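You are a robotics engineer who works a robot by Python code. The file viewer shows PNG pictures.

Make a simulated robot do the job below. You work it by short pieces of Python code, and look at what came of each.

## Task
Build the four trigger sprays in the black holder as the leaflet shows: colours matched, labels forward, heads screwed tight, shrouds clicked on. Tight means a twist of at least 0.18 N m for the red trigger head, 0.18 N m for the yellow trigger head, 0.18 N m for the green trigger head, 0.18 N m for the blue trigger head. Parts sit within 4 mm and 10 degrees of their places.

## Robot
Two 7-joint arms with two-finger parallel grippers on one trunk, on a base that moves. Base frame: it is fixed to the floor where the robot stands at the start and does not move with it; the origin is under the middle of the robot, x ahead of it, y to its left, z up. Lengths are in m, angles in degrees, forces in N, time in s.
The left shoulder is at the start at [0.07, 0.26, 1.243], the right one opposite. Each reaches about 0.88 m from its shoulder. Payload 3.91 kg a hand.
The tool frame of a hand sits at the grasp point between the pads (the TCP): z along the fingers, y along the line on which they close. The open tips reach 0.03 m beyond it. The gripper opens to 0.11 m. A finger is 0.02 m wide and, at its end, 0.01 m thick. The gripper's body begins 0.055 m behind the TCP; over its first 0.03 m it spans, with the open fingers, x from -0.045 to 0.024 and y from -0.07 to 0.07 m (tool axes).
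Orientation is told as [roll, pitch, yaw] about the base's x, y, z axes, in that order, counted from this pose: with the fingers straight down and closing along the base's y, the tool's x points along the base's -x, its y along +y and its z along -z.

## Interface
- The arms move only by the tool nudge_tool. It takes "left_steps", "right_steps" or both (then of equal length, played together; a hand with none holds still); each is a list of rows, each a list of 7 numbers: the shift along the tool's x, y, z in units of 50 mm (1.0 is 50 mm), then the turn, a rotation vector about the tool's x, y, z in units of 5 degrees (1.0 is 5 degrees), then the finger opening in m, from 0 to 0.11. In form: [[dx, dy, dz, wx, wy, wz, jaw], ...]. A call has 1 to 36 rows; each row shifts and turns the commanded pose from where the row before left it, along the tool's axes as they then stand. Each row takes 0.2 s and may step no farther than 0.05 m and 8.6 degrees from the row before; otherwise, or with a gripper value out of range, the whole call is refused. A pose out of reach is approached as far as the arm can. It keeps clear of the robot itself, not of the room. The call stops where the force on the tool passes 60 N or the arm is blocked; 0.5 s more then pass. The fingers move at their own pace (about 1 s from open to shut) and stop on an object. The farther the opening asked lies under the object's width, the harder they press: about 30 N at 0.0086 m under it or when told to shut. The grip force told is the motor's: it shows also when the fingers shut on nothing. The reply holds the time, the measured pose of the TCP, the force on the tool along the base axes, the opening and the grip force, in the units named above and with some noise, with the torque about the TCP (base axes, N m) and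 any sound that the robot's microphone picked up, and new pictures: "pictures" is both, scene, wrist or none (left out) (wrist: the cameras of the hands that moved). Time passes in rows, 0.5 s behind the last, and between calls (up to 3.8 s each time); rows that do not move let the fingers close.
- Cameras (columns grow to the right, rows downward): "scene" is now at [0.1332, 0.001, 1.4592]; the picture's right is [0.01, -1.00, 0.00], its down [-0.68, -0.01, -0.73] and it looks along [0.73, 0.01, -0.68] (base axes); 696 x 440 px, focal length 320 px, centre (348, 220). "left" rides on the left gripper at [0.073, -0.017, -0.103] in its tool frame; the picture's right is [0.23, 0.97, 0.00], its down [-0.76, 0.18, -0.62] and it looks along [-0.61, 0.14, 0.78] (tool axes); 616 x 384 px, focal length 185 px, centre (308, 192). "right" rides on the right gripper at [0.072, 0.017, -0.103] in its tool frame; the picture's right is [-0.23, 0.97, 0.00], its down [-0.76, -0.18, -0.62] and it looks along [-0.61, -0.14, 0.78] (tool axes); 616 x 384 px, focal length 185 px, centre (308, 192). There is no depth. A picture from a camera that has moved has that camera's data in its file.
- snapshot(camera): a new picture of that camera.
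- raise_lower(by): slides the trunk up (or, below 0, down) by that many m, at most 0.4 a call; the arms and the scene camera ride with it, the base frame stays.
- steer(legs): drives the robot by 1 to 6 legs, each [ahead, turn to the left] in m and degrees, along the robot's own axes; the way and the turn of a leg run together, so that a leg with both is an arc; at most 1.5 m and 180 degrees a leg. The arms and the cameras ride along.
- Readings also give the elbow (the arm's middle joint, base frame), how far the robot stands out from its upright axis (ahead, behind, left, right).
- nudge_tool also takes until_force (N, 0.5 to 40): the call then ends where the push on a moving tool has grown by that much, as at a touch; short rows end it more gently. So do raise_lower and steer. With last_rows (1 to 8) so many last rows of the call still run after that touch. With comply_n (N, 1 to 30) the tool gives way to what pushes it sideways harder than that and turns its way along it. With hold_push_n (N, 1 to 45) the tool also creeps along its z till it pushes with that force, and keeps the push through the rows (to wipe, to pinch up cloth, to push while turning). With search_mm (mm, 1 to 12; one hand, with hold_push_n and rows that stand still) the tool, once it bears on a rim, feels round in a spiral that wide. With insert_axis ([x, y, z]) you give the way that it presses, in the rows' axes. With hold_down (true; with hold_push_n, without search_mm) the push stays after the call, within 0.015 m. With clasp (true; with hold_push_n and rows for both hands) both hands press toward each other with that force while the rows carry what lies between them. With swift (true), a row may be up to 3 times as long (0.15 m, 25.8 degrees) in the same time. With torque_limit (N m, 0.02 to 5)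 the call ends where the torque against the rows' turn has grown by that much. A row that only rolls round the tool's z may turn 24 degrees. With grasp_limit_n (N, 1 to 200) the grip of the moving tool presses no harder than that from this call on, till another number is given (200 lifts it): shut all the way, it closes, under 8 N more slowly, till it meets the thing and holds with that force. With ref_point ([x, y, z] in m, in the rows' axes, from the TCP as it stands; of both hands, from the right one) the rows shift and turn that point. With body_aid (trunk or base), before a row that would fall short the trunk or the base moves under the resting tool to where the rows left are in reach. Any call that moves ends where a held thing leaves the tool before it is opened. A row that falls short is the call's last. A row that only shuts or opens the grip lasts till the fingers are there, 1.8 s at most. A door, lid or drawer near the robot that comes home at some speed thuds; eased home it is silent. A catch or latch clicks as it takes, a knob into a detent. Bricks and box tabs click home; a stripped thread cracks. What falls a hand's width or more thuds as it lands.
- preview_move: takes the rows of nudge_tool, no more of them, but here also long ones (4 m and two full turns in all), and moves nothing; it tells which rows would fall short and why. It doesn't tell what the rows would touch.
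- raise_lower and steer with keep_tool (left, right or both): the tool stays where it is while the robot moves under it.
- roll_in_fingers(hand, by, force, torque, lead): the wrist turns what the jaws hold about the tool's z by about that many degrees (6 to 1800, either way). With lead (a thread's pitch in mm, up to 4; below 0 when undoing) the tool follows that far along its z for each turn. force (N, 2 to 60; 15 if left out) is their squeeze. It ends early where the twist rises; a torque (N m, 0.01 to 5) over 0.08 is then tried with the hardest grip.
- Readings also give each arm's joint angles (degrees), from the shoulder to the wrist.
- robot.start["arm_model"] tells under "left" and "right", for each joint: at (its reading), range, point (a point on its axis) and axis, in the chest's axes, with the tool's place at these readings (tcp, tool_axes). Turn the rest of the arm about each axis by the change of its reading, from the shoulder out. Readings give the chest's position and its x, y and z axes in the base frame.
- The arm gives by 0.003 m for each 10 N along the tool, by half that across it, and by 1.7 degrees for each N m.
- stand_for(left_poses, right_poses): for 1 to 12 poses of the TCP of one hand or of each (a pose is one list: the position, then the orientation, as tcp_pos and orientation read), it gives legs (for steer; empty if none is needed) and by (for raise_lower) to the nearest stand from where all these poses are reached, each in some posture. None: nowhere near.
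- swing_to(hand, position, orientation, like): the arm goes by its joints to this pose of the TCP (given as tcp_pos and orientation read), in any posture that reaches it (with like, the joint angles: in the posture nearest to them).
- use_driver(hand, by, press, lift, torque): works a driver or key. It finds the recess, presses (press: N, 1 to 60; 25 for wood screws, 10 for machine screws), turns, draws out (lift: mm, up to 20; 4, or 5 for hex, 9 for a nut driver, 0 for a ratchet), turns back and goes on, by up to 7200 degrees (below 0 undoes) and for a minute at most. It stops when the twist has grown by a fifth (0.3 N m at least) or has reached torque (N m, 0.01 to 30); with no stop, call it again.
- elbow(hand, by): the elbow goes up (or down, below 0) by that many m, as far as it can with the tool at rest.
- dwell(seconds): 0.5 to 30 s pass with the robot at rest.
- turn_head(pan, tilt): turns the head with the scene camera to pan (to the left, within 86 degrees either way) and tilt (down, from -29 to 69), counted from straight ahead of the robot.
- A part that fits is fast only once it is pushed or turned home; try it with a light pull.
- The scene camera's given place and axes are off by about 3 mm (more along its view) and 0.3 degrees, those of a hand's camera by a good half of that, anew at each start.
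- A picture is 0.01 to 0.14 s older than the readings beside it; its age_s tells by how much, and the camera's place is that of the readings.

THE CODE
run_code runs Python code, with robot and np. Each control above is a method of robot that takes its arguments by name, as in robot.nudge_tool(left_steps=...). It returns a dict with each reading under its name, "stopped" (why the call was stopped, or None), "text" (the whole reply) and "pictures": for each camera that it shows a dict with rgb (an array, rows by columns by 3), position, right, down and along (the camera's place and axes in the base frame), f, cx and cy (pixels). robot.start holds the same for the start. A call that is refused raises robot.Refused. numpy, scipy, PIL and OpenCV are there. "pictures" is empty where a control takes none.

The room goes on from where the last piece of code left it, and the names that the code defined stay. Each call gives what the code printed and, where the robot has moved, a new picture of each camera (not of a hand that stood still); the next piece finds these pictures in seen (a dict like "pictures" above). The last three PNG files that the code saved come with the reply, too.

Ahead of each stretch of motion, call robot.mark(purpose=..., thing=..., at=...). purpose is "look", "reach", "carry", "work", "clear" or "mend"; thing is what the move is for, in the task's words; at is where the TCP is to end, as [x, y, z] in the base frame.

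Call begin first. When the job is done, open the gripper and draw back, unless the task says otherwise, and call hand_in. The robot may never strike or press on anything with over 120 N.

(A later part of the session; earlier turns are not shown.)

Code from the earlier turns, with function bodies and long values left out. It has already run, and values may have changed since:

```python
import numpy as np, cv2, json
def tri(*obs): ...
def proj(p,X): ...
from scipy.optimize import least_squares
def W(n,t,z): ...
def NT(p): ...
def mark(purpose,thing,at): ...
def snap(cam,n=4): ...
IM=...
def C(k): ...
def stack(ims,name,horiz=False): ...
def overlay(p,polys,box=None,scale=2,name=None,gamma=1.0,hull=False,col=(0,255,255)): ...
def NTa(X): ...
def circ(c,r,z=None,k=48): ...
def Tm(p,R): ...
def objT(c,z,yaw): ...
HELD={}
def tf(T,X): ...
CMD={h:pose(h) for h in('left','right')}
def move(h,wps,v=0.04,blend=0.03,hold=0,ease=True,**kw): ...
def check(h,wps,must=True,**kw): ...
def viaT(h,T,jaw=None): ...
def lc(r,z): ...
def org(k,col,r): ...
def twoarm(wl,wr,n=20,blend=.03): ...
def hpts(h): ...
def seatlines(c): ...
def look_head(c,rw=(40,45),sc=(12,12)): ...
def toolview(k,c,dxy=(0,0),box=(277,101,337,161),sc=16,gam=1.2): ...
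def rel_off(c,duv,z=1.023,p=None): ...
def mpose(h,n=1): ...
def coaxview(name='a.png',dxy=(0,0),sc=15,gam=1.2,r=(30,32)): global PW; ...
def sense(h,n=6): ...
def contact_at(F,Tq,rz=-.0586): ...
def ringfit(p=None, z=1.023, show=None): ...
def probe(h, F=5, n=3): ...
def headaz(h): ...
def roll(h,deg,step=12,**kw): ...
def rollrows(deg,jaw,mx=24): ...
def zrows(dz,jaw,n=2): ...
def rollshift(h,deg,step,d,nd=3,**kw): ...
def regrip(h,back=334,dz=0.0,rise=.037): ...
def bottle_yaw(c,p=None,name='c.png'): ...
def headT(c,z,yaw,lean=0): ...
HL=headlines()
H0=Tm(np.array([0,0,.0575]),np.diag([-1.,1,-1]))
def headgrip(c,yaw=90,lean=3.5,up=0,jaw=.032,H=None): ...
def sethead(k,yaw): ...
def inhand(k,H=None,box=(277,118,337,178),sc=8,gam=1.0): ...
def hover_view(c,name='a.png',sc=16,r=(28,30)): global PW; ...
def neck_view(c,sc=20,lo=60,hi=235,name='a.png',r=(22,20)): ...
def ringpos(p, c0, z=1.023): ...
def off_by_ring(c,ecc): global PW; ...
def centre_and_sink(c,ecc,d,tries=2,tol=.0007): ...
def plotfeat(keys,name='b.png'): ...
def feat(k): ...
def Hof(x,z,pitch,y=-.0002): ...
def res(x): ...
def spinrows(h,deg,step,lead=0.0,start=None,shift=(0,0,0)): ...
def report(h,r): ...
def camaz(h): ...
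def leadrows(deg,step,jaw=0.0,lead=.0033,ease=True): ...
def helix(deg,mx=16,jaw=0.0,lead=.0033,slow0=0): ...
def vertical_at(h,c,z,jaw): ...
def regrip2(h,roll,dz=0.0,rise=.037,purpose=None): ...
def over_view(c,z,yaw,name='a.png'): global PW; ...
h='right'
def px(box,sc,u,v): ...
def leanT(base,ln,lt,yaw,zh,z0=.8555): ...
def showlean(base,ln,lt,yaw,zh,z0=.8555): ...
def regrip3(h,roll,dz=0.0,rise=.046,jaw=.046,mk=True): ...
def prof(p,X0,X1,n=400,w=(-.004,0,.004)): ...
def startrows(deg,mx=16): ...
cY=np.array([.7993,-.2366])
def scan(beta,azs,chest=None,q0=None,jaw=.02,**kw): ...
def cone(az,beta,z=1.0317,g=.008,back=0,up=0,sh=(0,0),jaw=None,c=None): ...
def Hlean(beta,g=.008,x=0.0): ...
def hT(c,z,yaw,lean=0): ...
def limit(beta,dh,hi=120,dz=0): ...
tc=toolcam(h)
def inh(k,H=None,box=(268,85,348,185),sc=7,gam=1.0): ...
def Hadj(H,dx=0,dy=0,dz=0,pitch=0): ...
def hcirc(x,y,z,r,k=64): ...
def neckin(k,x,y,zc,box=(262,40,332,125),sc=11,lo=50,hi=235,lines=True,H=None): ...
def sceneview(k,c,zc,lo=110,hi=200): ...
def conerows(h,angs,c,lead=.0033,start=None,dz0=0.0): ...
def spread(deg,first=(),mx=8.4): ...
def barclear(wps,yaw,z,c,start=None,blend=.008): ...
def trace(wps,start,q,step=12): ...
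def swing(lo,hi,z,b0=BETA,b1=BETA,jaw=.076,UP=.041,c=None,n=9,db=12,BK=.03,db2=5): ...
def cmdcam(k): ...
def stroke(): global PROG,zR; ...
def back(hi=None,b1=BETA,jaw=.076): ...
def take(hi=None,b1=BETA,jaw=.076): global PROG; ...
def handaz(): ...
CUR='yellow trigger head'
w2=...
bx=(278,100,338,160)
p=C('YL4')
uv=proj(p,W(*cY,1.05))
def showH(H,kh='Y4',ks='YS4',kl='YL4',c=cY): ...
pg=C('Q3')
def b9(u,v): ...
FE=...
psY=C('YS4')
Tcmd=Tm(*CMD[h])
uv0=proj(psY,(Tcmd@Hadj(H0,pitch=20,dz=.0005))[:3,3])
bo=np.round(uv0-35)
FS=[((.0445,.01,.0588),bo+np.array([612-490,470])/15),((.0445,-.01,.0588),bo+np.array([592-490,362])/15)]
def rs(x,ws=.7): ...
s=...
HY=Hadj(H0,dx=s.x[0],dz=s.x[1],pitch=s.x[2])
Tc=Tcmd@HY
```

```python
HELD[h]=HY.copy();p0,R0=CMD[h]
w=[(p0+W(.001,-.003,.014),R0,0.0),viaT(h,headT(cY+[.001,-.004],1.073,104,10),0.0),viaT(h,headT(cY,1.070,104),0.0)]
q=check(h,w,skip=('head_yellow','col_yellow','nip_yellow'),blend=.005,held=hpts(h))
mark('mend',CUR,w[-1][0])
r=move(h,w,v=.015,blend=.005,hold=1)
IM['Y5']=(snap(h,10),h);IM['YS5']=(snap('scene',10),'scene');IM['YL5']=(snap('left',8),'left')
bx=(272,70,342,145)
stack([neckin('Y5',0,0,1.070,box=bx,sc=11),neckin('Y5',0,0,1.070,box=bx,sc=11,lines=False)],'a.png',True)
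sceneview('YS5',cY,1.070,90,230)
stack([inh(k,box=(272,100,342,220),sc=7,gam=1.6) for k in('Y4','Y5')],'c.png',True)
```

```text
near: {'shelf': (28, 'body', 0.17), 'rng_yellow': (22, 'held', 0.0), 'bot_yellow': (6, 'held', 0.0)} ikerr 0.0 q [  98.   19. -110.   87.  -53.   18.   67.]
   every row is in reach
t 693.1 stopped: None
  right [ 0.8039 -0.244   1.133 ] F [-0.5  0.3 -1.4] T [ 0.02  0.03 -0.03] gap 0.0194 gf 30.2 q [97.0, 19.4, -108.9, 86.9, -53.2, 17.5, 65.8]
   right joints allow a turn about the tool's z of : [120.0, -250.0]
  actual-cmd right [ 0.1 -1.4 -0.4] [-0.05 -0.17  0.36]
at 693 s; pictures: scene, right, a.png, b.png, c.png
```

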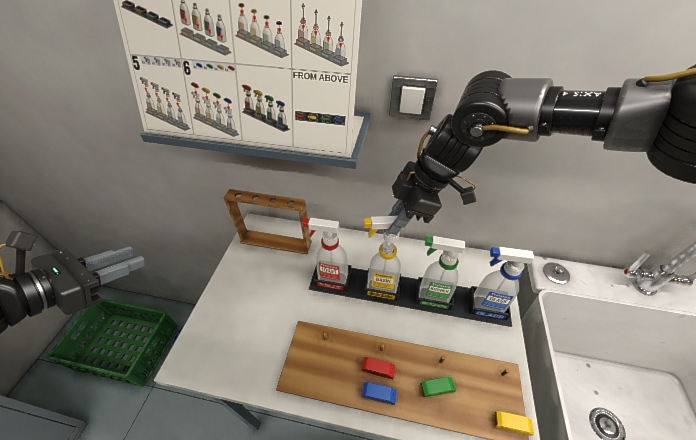

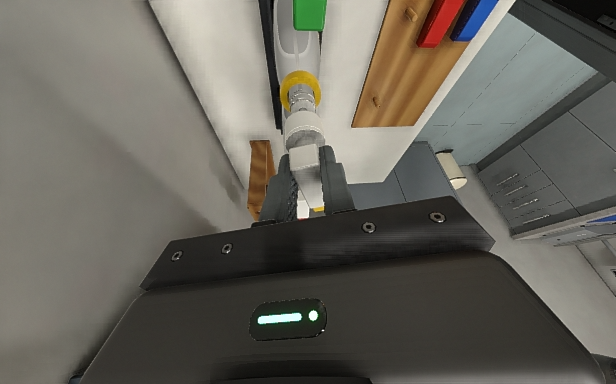

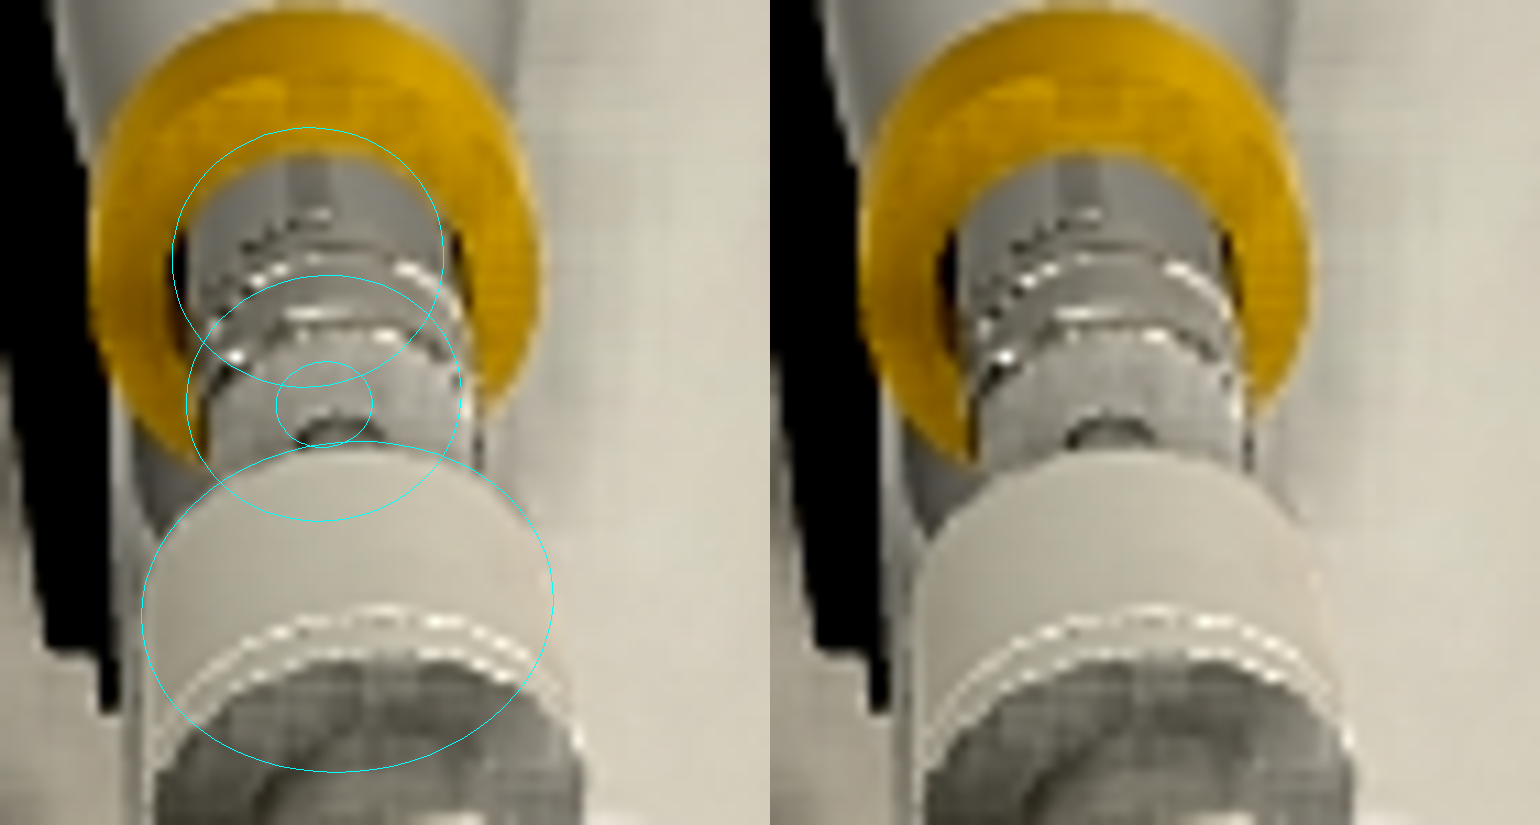

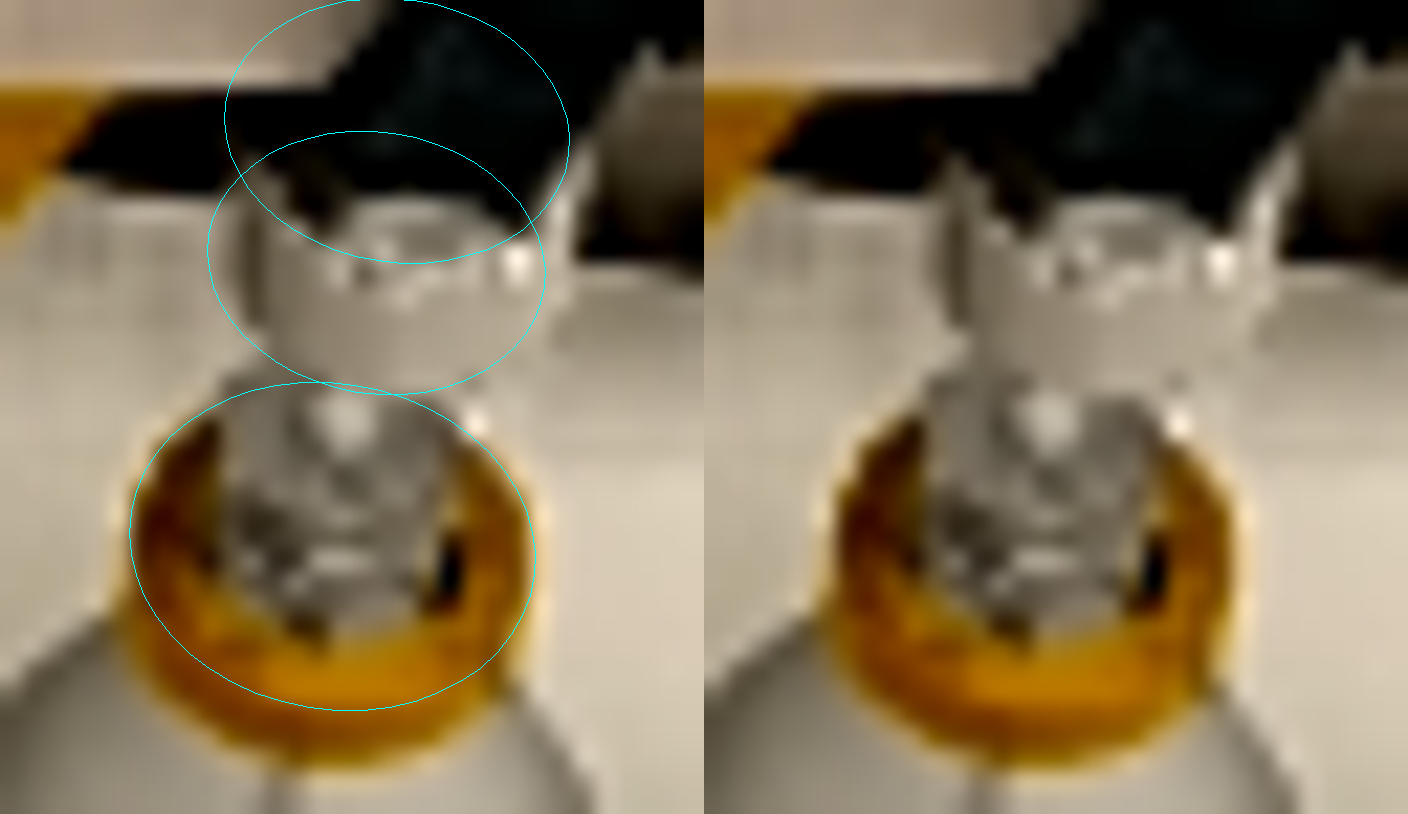

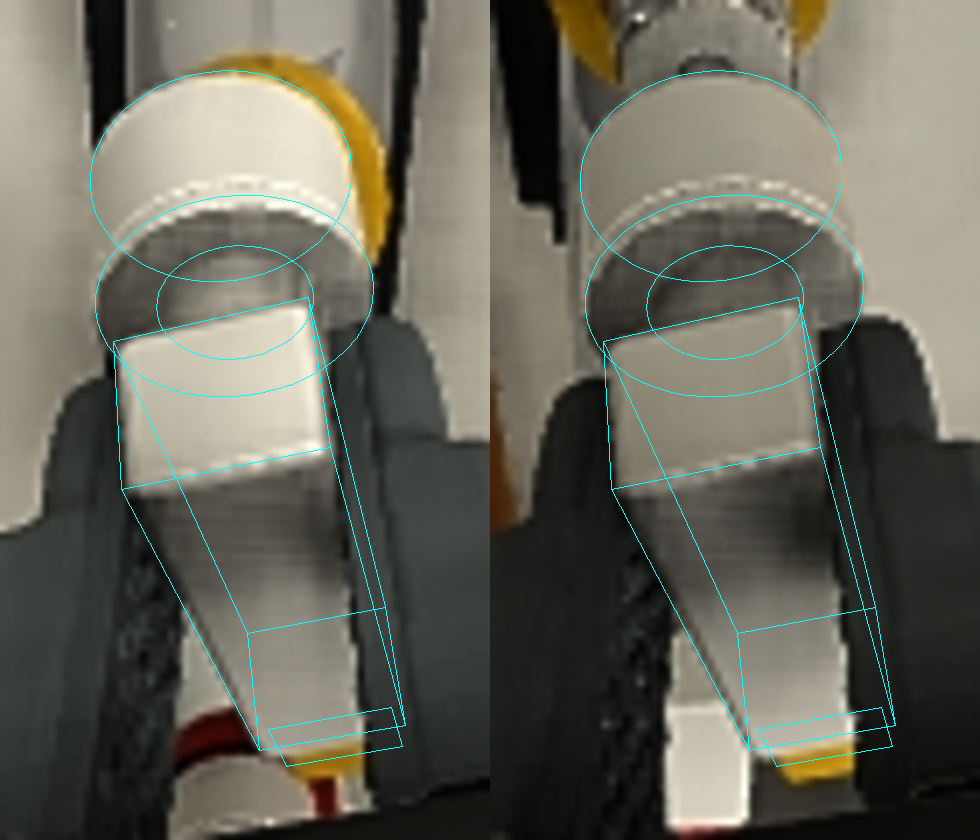

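```python
ims=[]
for k in('YS1','YS4','YS5'):
    p=C(k);q_=dict(p);q_['f32']=np.clip((p['f32']-90)/(240-90)*255,0,255);uv=proj(p,W(*cY,1.0))
    ims.append(overlay(q_,[np.array([W(*cY,.87),W(*cY,1.059)])[[i]] for i in(0,1)],(uv[0]-18,uv[1]-28,uv[0]+18,uv[1]+42),13,None,1.0))
stack(ims,'a.png',True)
ims=[]
for k in('QL5','YL4','YL5'):
    p=C(k);q_=dict(p);q_['f32']=np.clip((p['f32']-70)/(220-70)*255,0,255);uv=proj(p,W(*cY,1.04))
    ims.append(overlay(q_,[],(uv[0]-18,uv[1]-16,uv[0]+16,uv[1]+18),15,None,1.0))
stack(ims,'b.png',True)
stack([neckin('Y5',.0045,.001,1.069,box=(277,40,327,120),sc=12,lo=80,hi=220),neckin('Y5',0,0,1.070,box=(277,40,327,120),sc=12,lo=80,hi=220,lines=False)],'c.png',True)
```

```text
at 693 s; pictures: a.png, b.png, c.png
```

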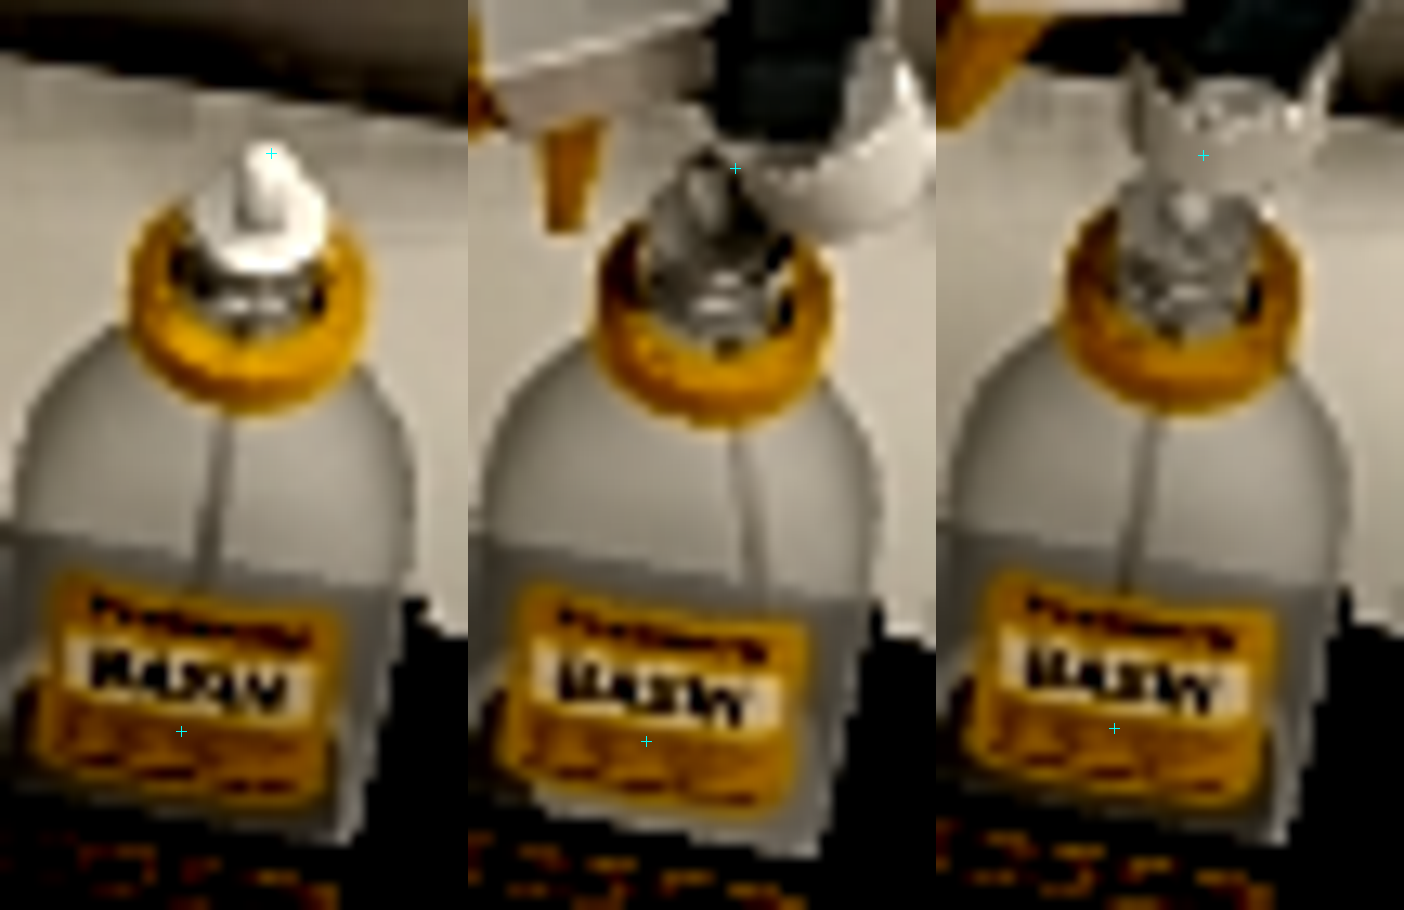

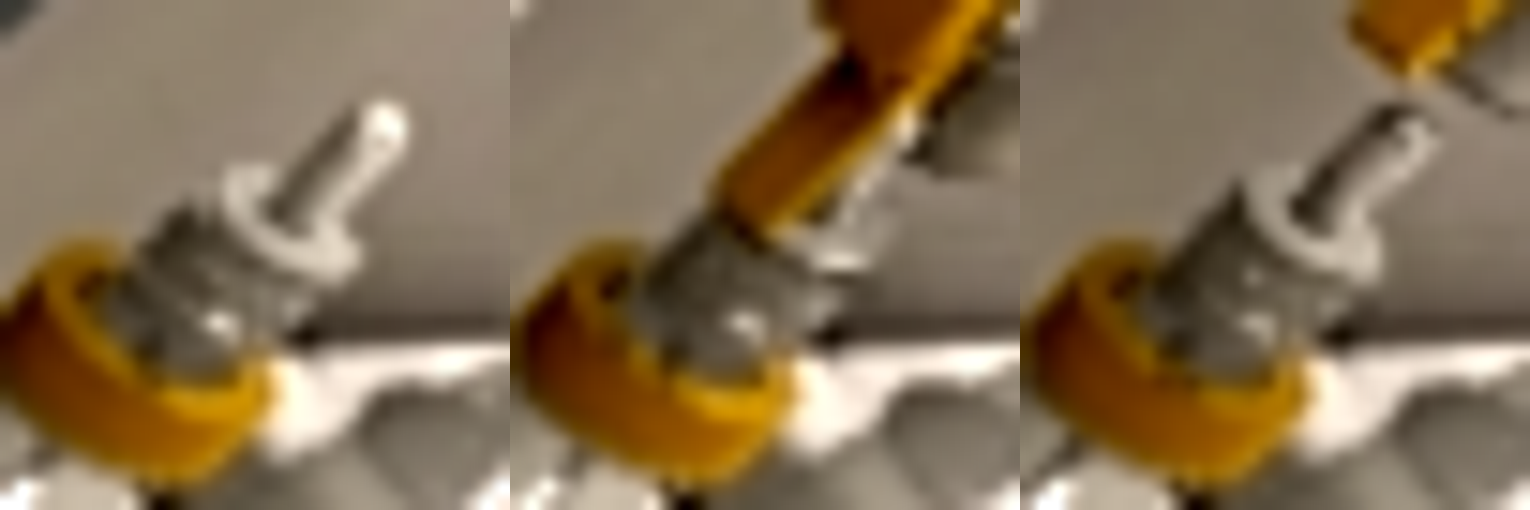

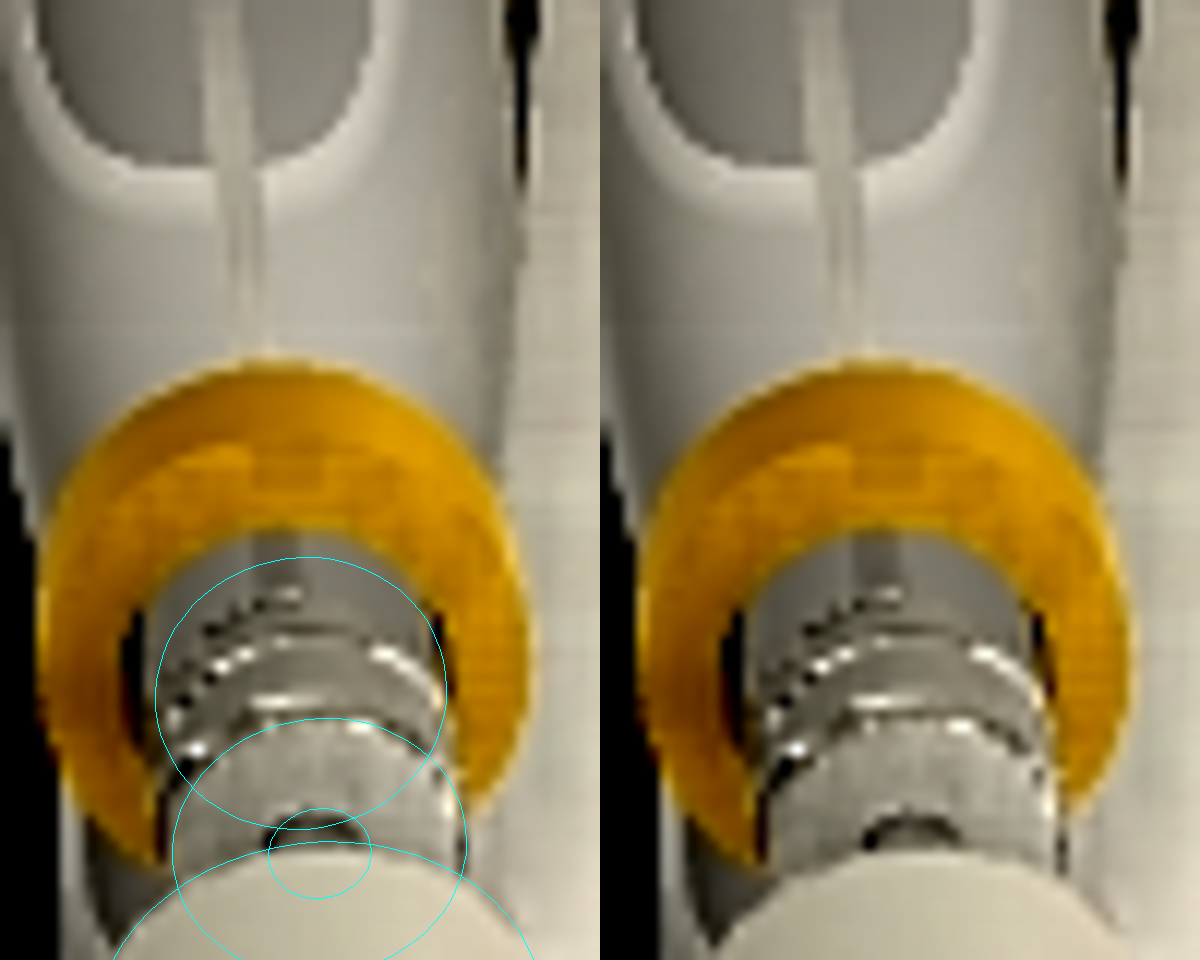

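```python
cYc=cY+[-.0013,.0031]
mark('carry',CUR,viaT(h,headT(cYc,1.032,104))[0])
r=move(h,[viaT(h,headT(cYc,1.063,104),0.0),viaT(h,headT(cYc,1.052,104),0.0)],v=.007,blend=.003,hold=1)
IM['Y6']=(snap(h,10),h);IM['YS6']=(snap('scene',10),'scene');IM['YL6']=(snap('left',8),'left')
bx=(272,75,337,135)
stack([neckin('Y6',0,0,1.052,box=bx,sc=12,lo=80,hi=220),neckin('Y6',0,0,1.070,box=bx,sc=12,lo=80,hi=220,lines=False)],'a.png',True)
sceneview('YS6',cY,1.052,90,230)
p=C('YL6');uv=proj(p,W(*cY,1.05));L=[circ(cY,.0166,1.052),circ(cY,.0166,1.0738)]+seatlines(cY)
stack([overlay(p,L,(uv[0]-25,uv[1]-20,uv[0]+20,uv[1]+20),16,None,1.0),overlay(p,[],(uv[0]-25,uv[1]-20,uv[0]+20,uv[1]+20),16,None,1.0)],'c.png',True)
```

```text
t 694.1 stopped: None
  right [ 0.7994 -0.2405  1.1137] F [-0.9  0.1 -0.2] T [ 0.01 -0.02  0.02] gap 0.0193 gf 30.4 q [95.0, 18.6, -109.3, 86.1, -52.3, 16.1, 65.2]
   right joints allow a turn about the tool's z of : [120.0, -250.0]
  actual-cmd right [-0.  -0.4 -2.1] [-0.27 -0.01  0.33]
at 694 s; pictures: scene, right, a.png, b.png, c.png
```

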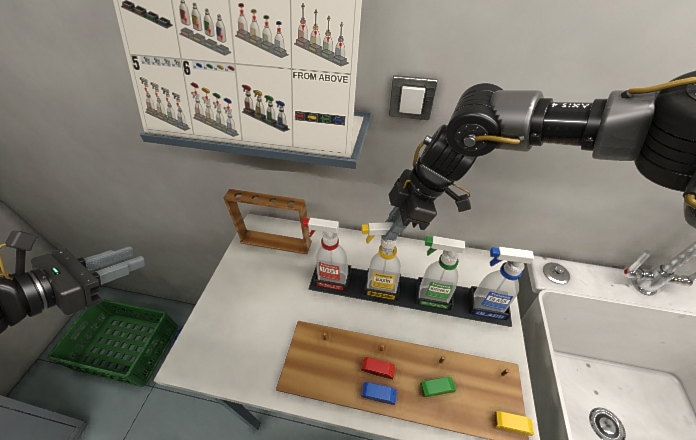

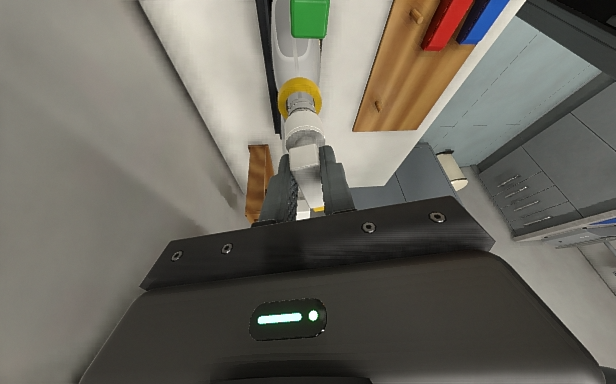

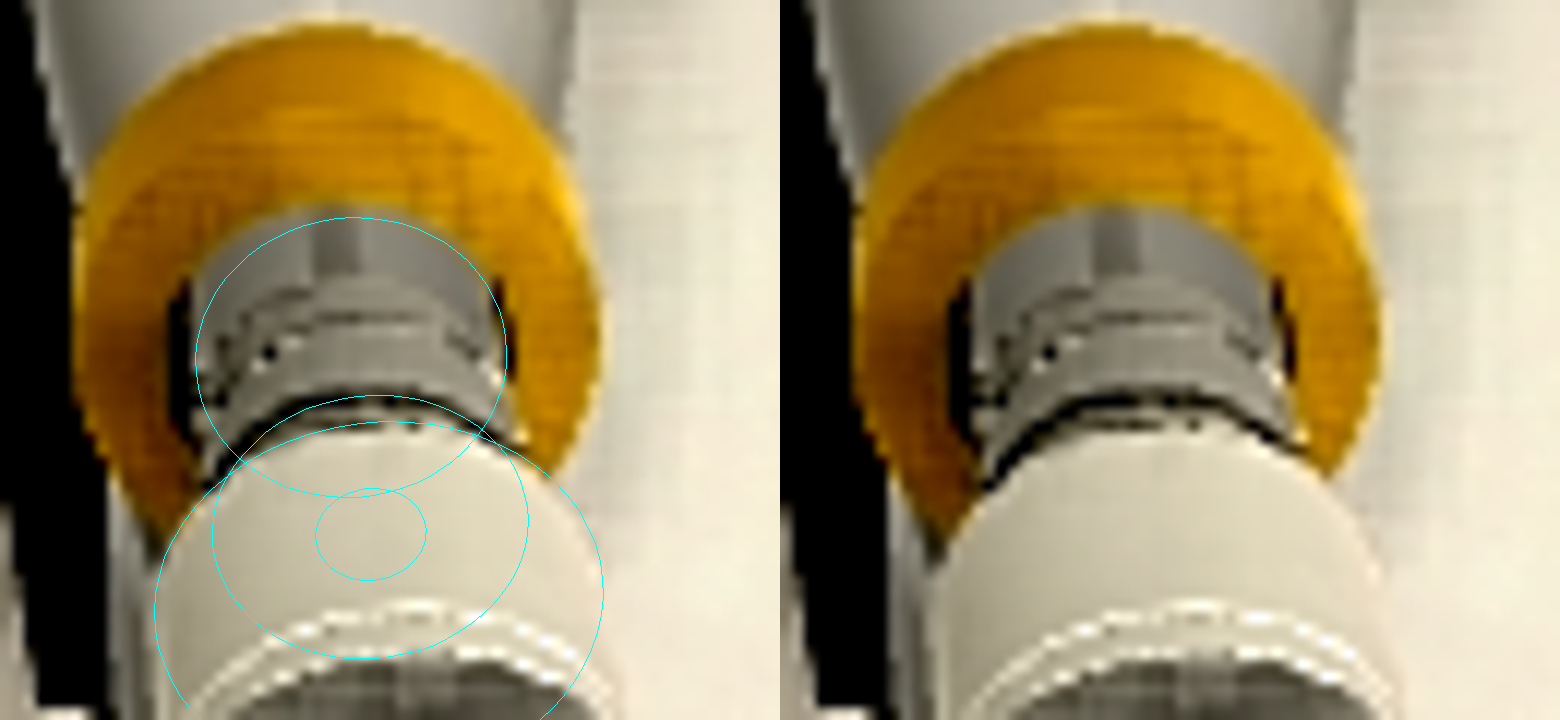

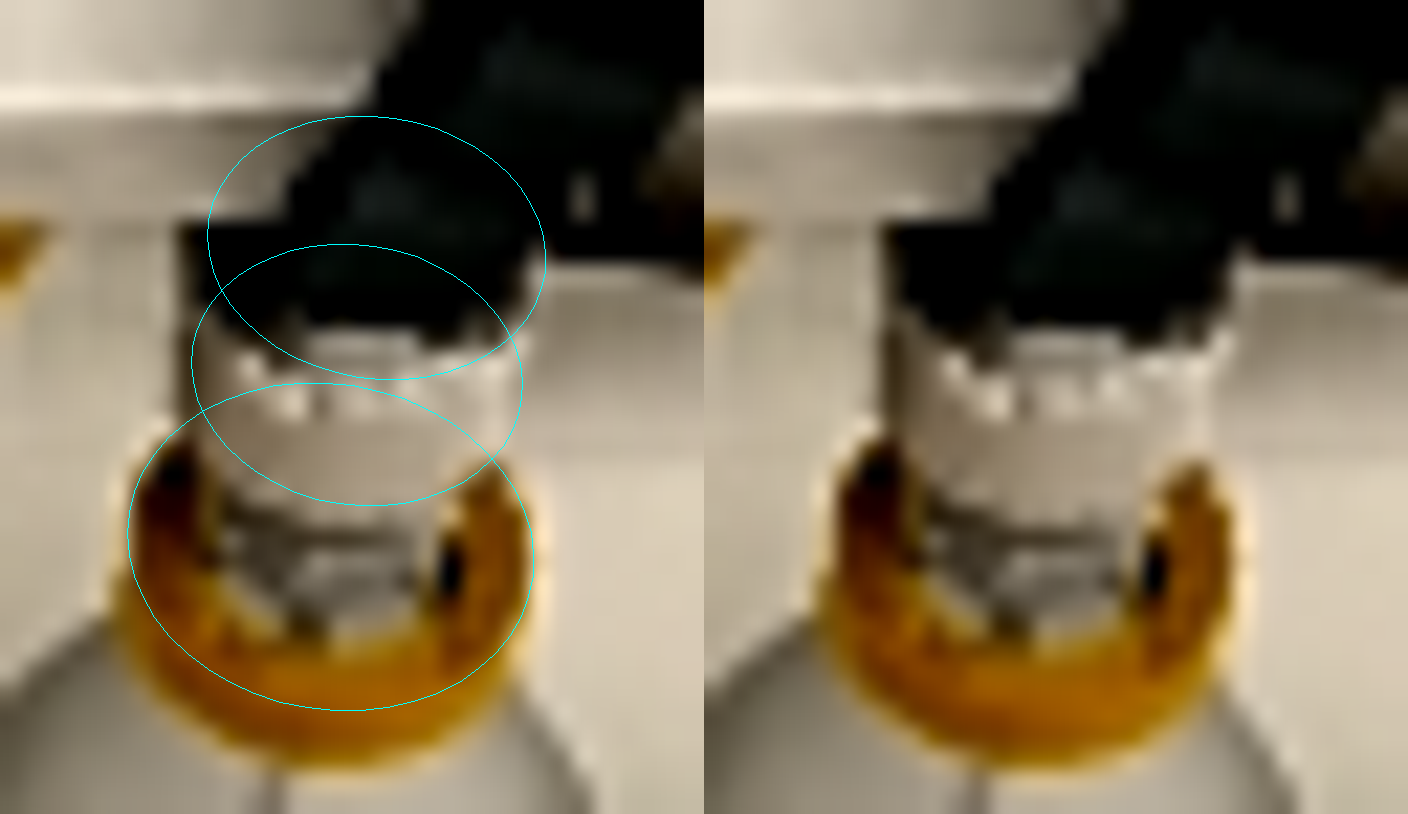

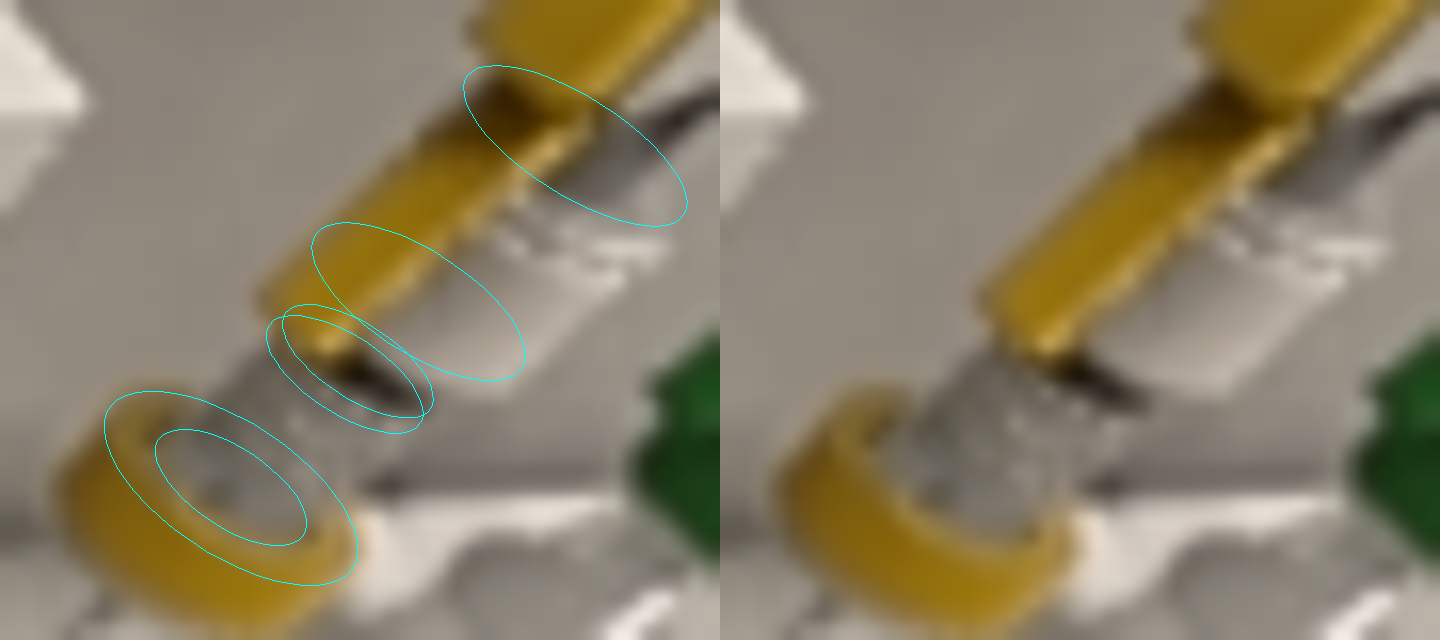

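```python
cYc=cYc+[.0008,-.0001]
r=move(h,[viaT(h,headT(cYc,1.0495,104),0.0),viaT(h,headT(cYc,1.029,104),0.0)],v=.003,blend=.001,until_force=2.5);report(h,r)
Tc=Tm(*CMD[h])@HELD[h];print(NT(Tc[:3,3]))
IM['Y7']=(snap(h,10),h);IM['YS7']=(snap('scene',10),'scene')
stack([inh(k,box=(272,75,342,220),sc=6,gam=1.6) for k in('Y6','Y7')],'a.png',True)
sceneview('YS7',cY,1.0317,90,230)
```

```text
t 695.8 stopped: stopped in row 6 (right hand): the force on the tool changed by as much as was asked; the commanded pose now lies on the row's line, as far along as the tool got
  right [ 0.801  -0.2413  1.1059] F [-0.4 -0.1  0.6] T [-0.04  0.   -0.05] gap 0.0193 gf 30.0 q [94.1, 18.4, -109.5, 85.2, -51.9, 15.8, 64.5]
   right joints allow a turn about the tool's z of : [120.0, -250.0]
   stopped in row 6 (right hand) : the force on the tool changed by as much as was asked; the commanded pose now lies on the row's line, as far along as the tool got
  (on the line) actual-cmd right [-0.7  0.5 -0.1] [-0.18 -0.05  0.33]
nozzle az 104.3 head [ 0.7981 -0.2334  1.0443] tcp z 1.1059 Tz -0.05
[ 0.7988 -0.2336  1.0444]
at 696 s; pictures: scene, right, a.png, b.png
```

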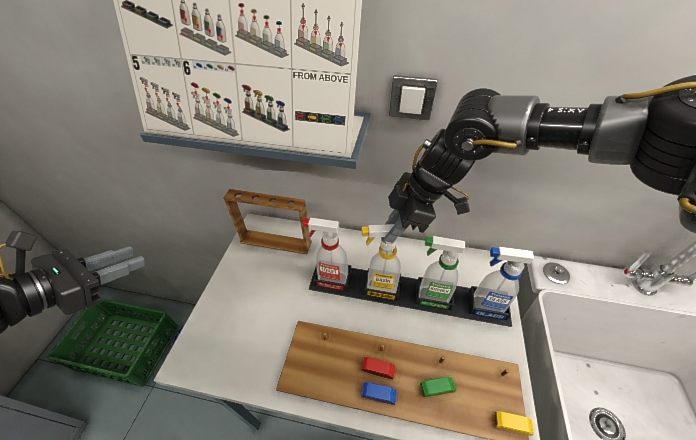

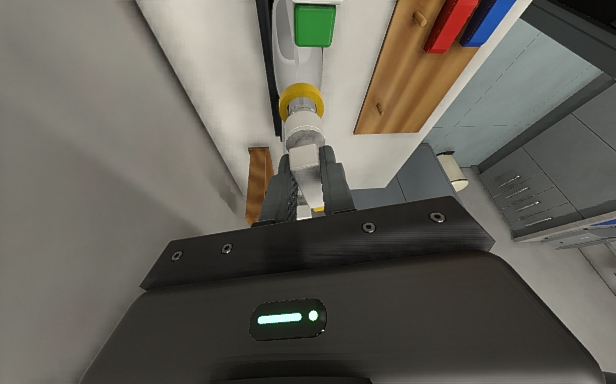

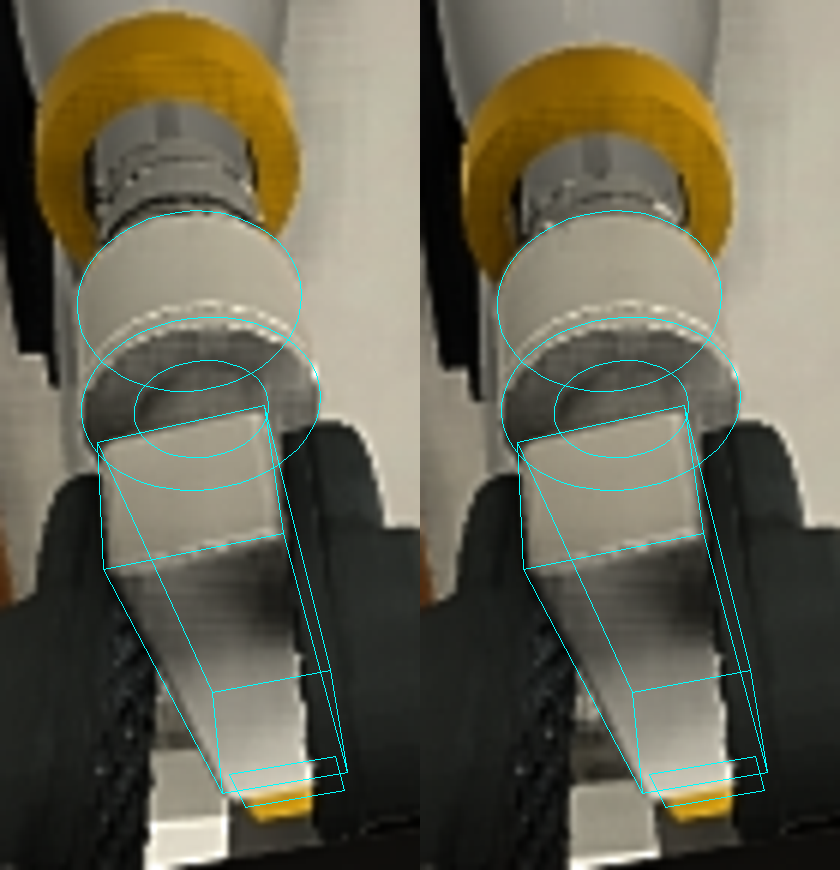

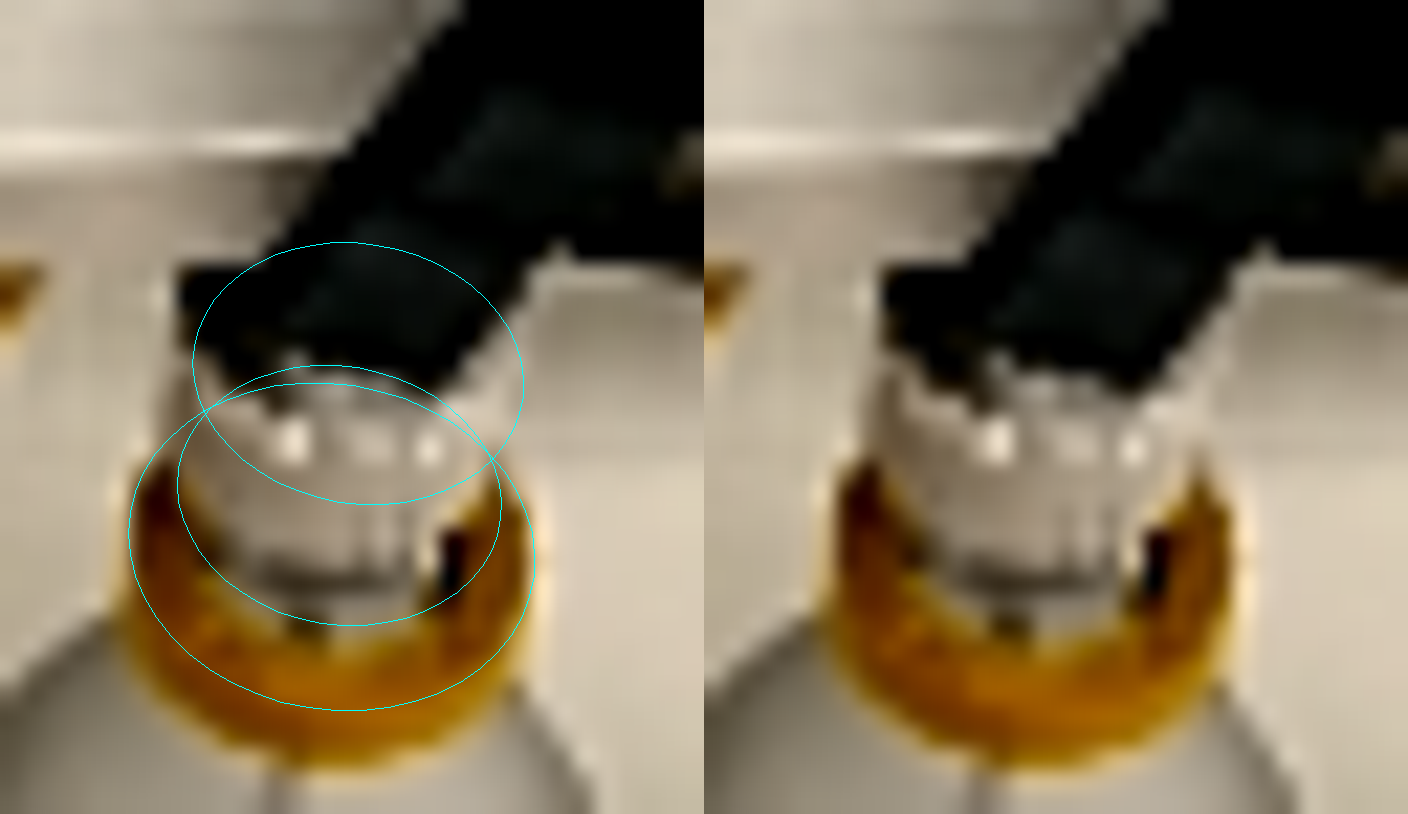

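```python
def headcam(k,c,zc,yaw=104,H=None):
    p=dict(IM[k][0]);T=objT(c,zc,yaw)@np.linalg.inv(HELD[h] if H is None else H);p['position']=T[:3,3]+T[:3,:3]@tc['position']
    for a in('right','down','along'): p[a]=T[:3,:3]@tc[a]
    return p
ex=np.array([np.cos(np.radians(104)),np.sin(np.radians(104))]);ey=np.array([-ex[1],ex[0]])
for k,zs in(('Y5',(1.0675,1.069)),('Y6',(1.0495,1.051)),('Y7',(1.041,1.043))):
    for z in zs:
        d=ringpos(headcam(k,cY,z),cY.copy())-cY;print(k,z,'ring x,y',np.round([d@ex*1000,d@ey*1000],1))
bx=(277,85,332,135)
stack([neckin('Y5',.0038,.0007,1.0675,box=(277,75,332,125),sc=14,lo=80,hi=220),neckin('Y7',0,0,1.041,box=bx,sc=14,lo=80,hi=220)],'a.png',True)
stack([neckin('Y6',0,0,1.0495,box=bx,sc=14,lo=80,hi=220,lines=False),neckin('Y7',0,0,1.041,box=bx,sc=14,lo=80,hi=220,lines=False)],'b.png',True)
IM['YL7']=(snap('left',10),'left')
p=C('YL7');uv=proj(p,W(*cY,1.045));L=[circ(cY,.0166,1.042),circ(cY,.0166,1.0638)]+seatlines(cY)[2:]
stack([overlay(p,L,(uv[0]-25,uv[1]-20,uv[0]+20,uv[1]+20),16,None,1.0),overlay(p,[],(uv[0]-25,uv[1]-20,uv[0]+20,uv[1]+20),16,None,1.0)],'c.png',True)
```

```text
Y5 1.0675 ring x,y [ 1.7 -0.2]
Y5 1.069 ring x,y [ 2.5 -0.2]
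Y6 1.0495 ring x,y [-2.4 -1.1]
Y6 1.051 ring x,y [-1.7 -1.2]
Y7 1.041 ring x,y [-2.6 -0.2]
Y7 1.043 ring x,y [-1.4 -0.3]
at 696 s; pictures: a.png, b.png, c.png
```

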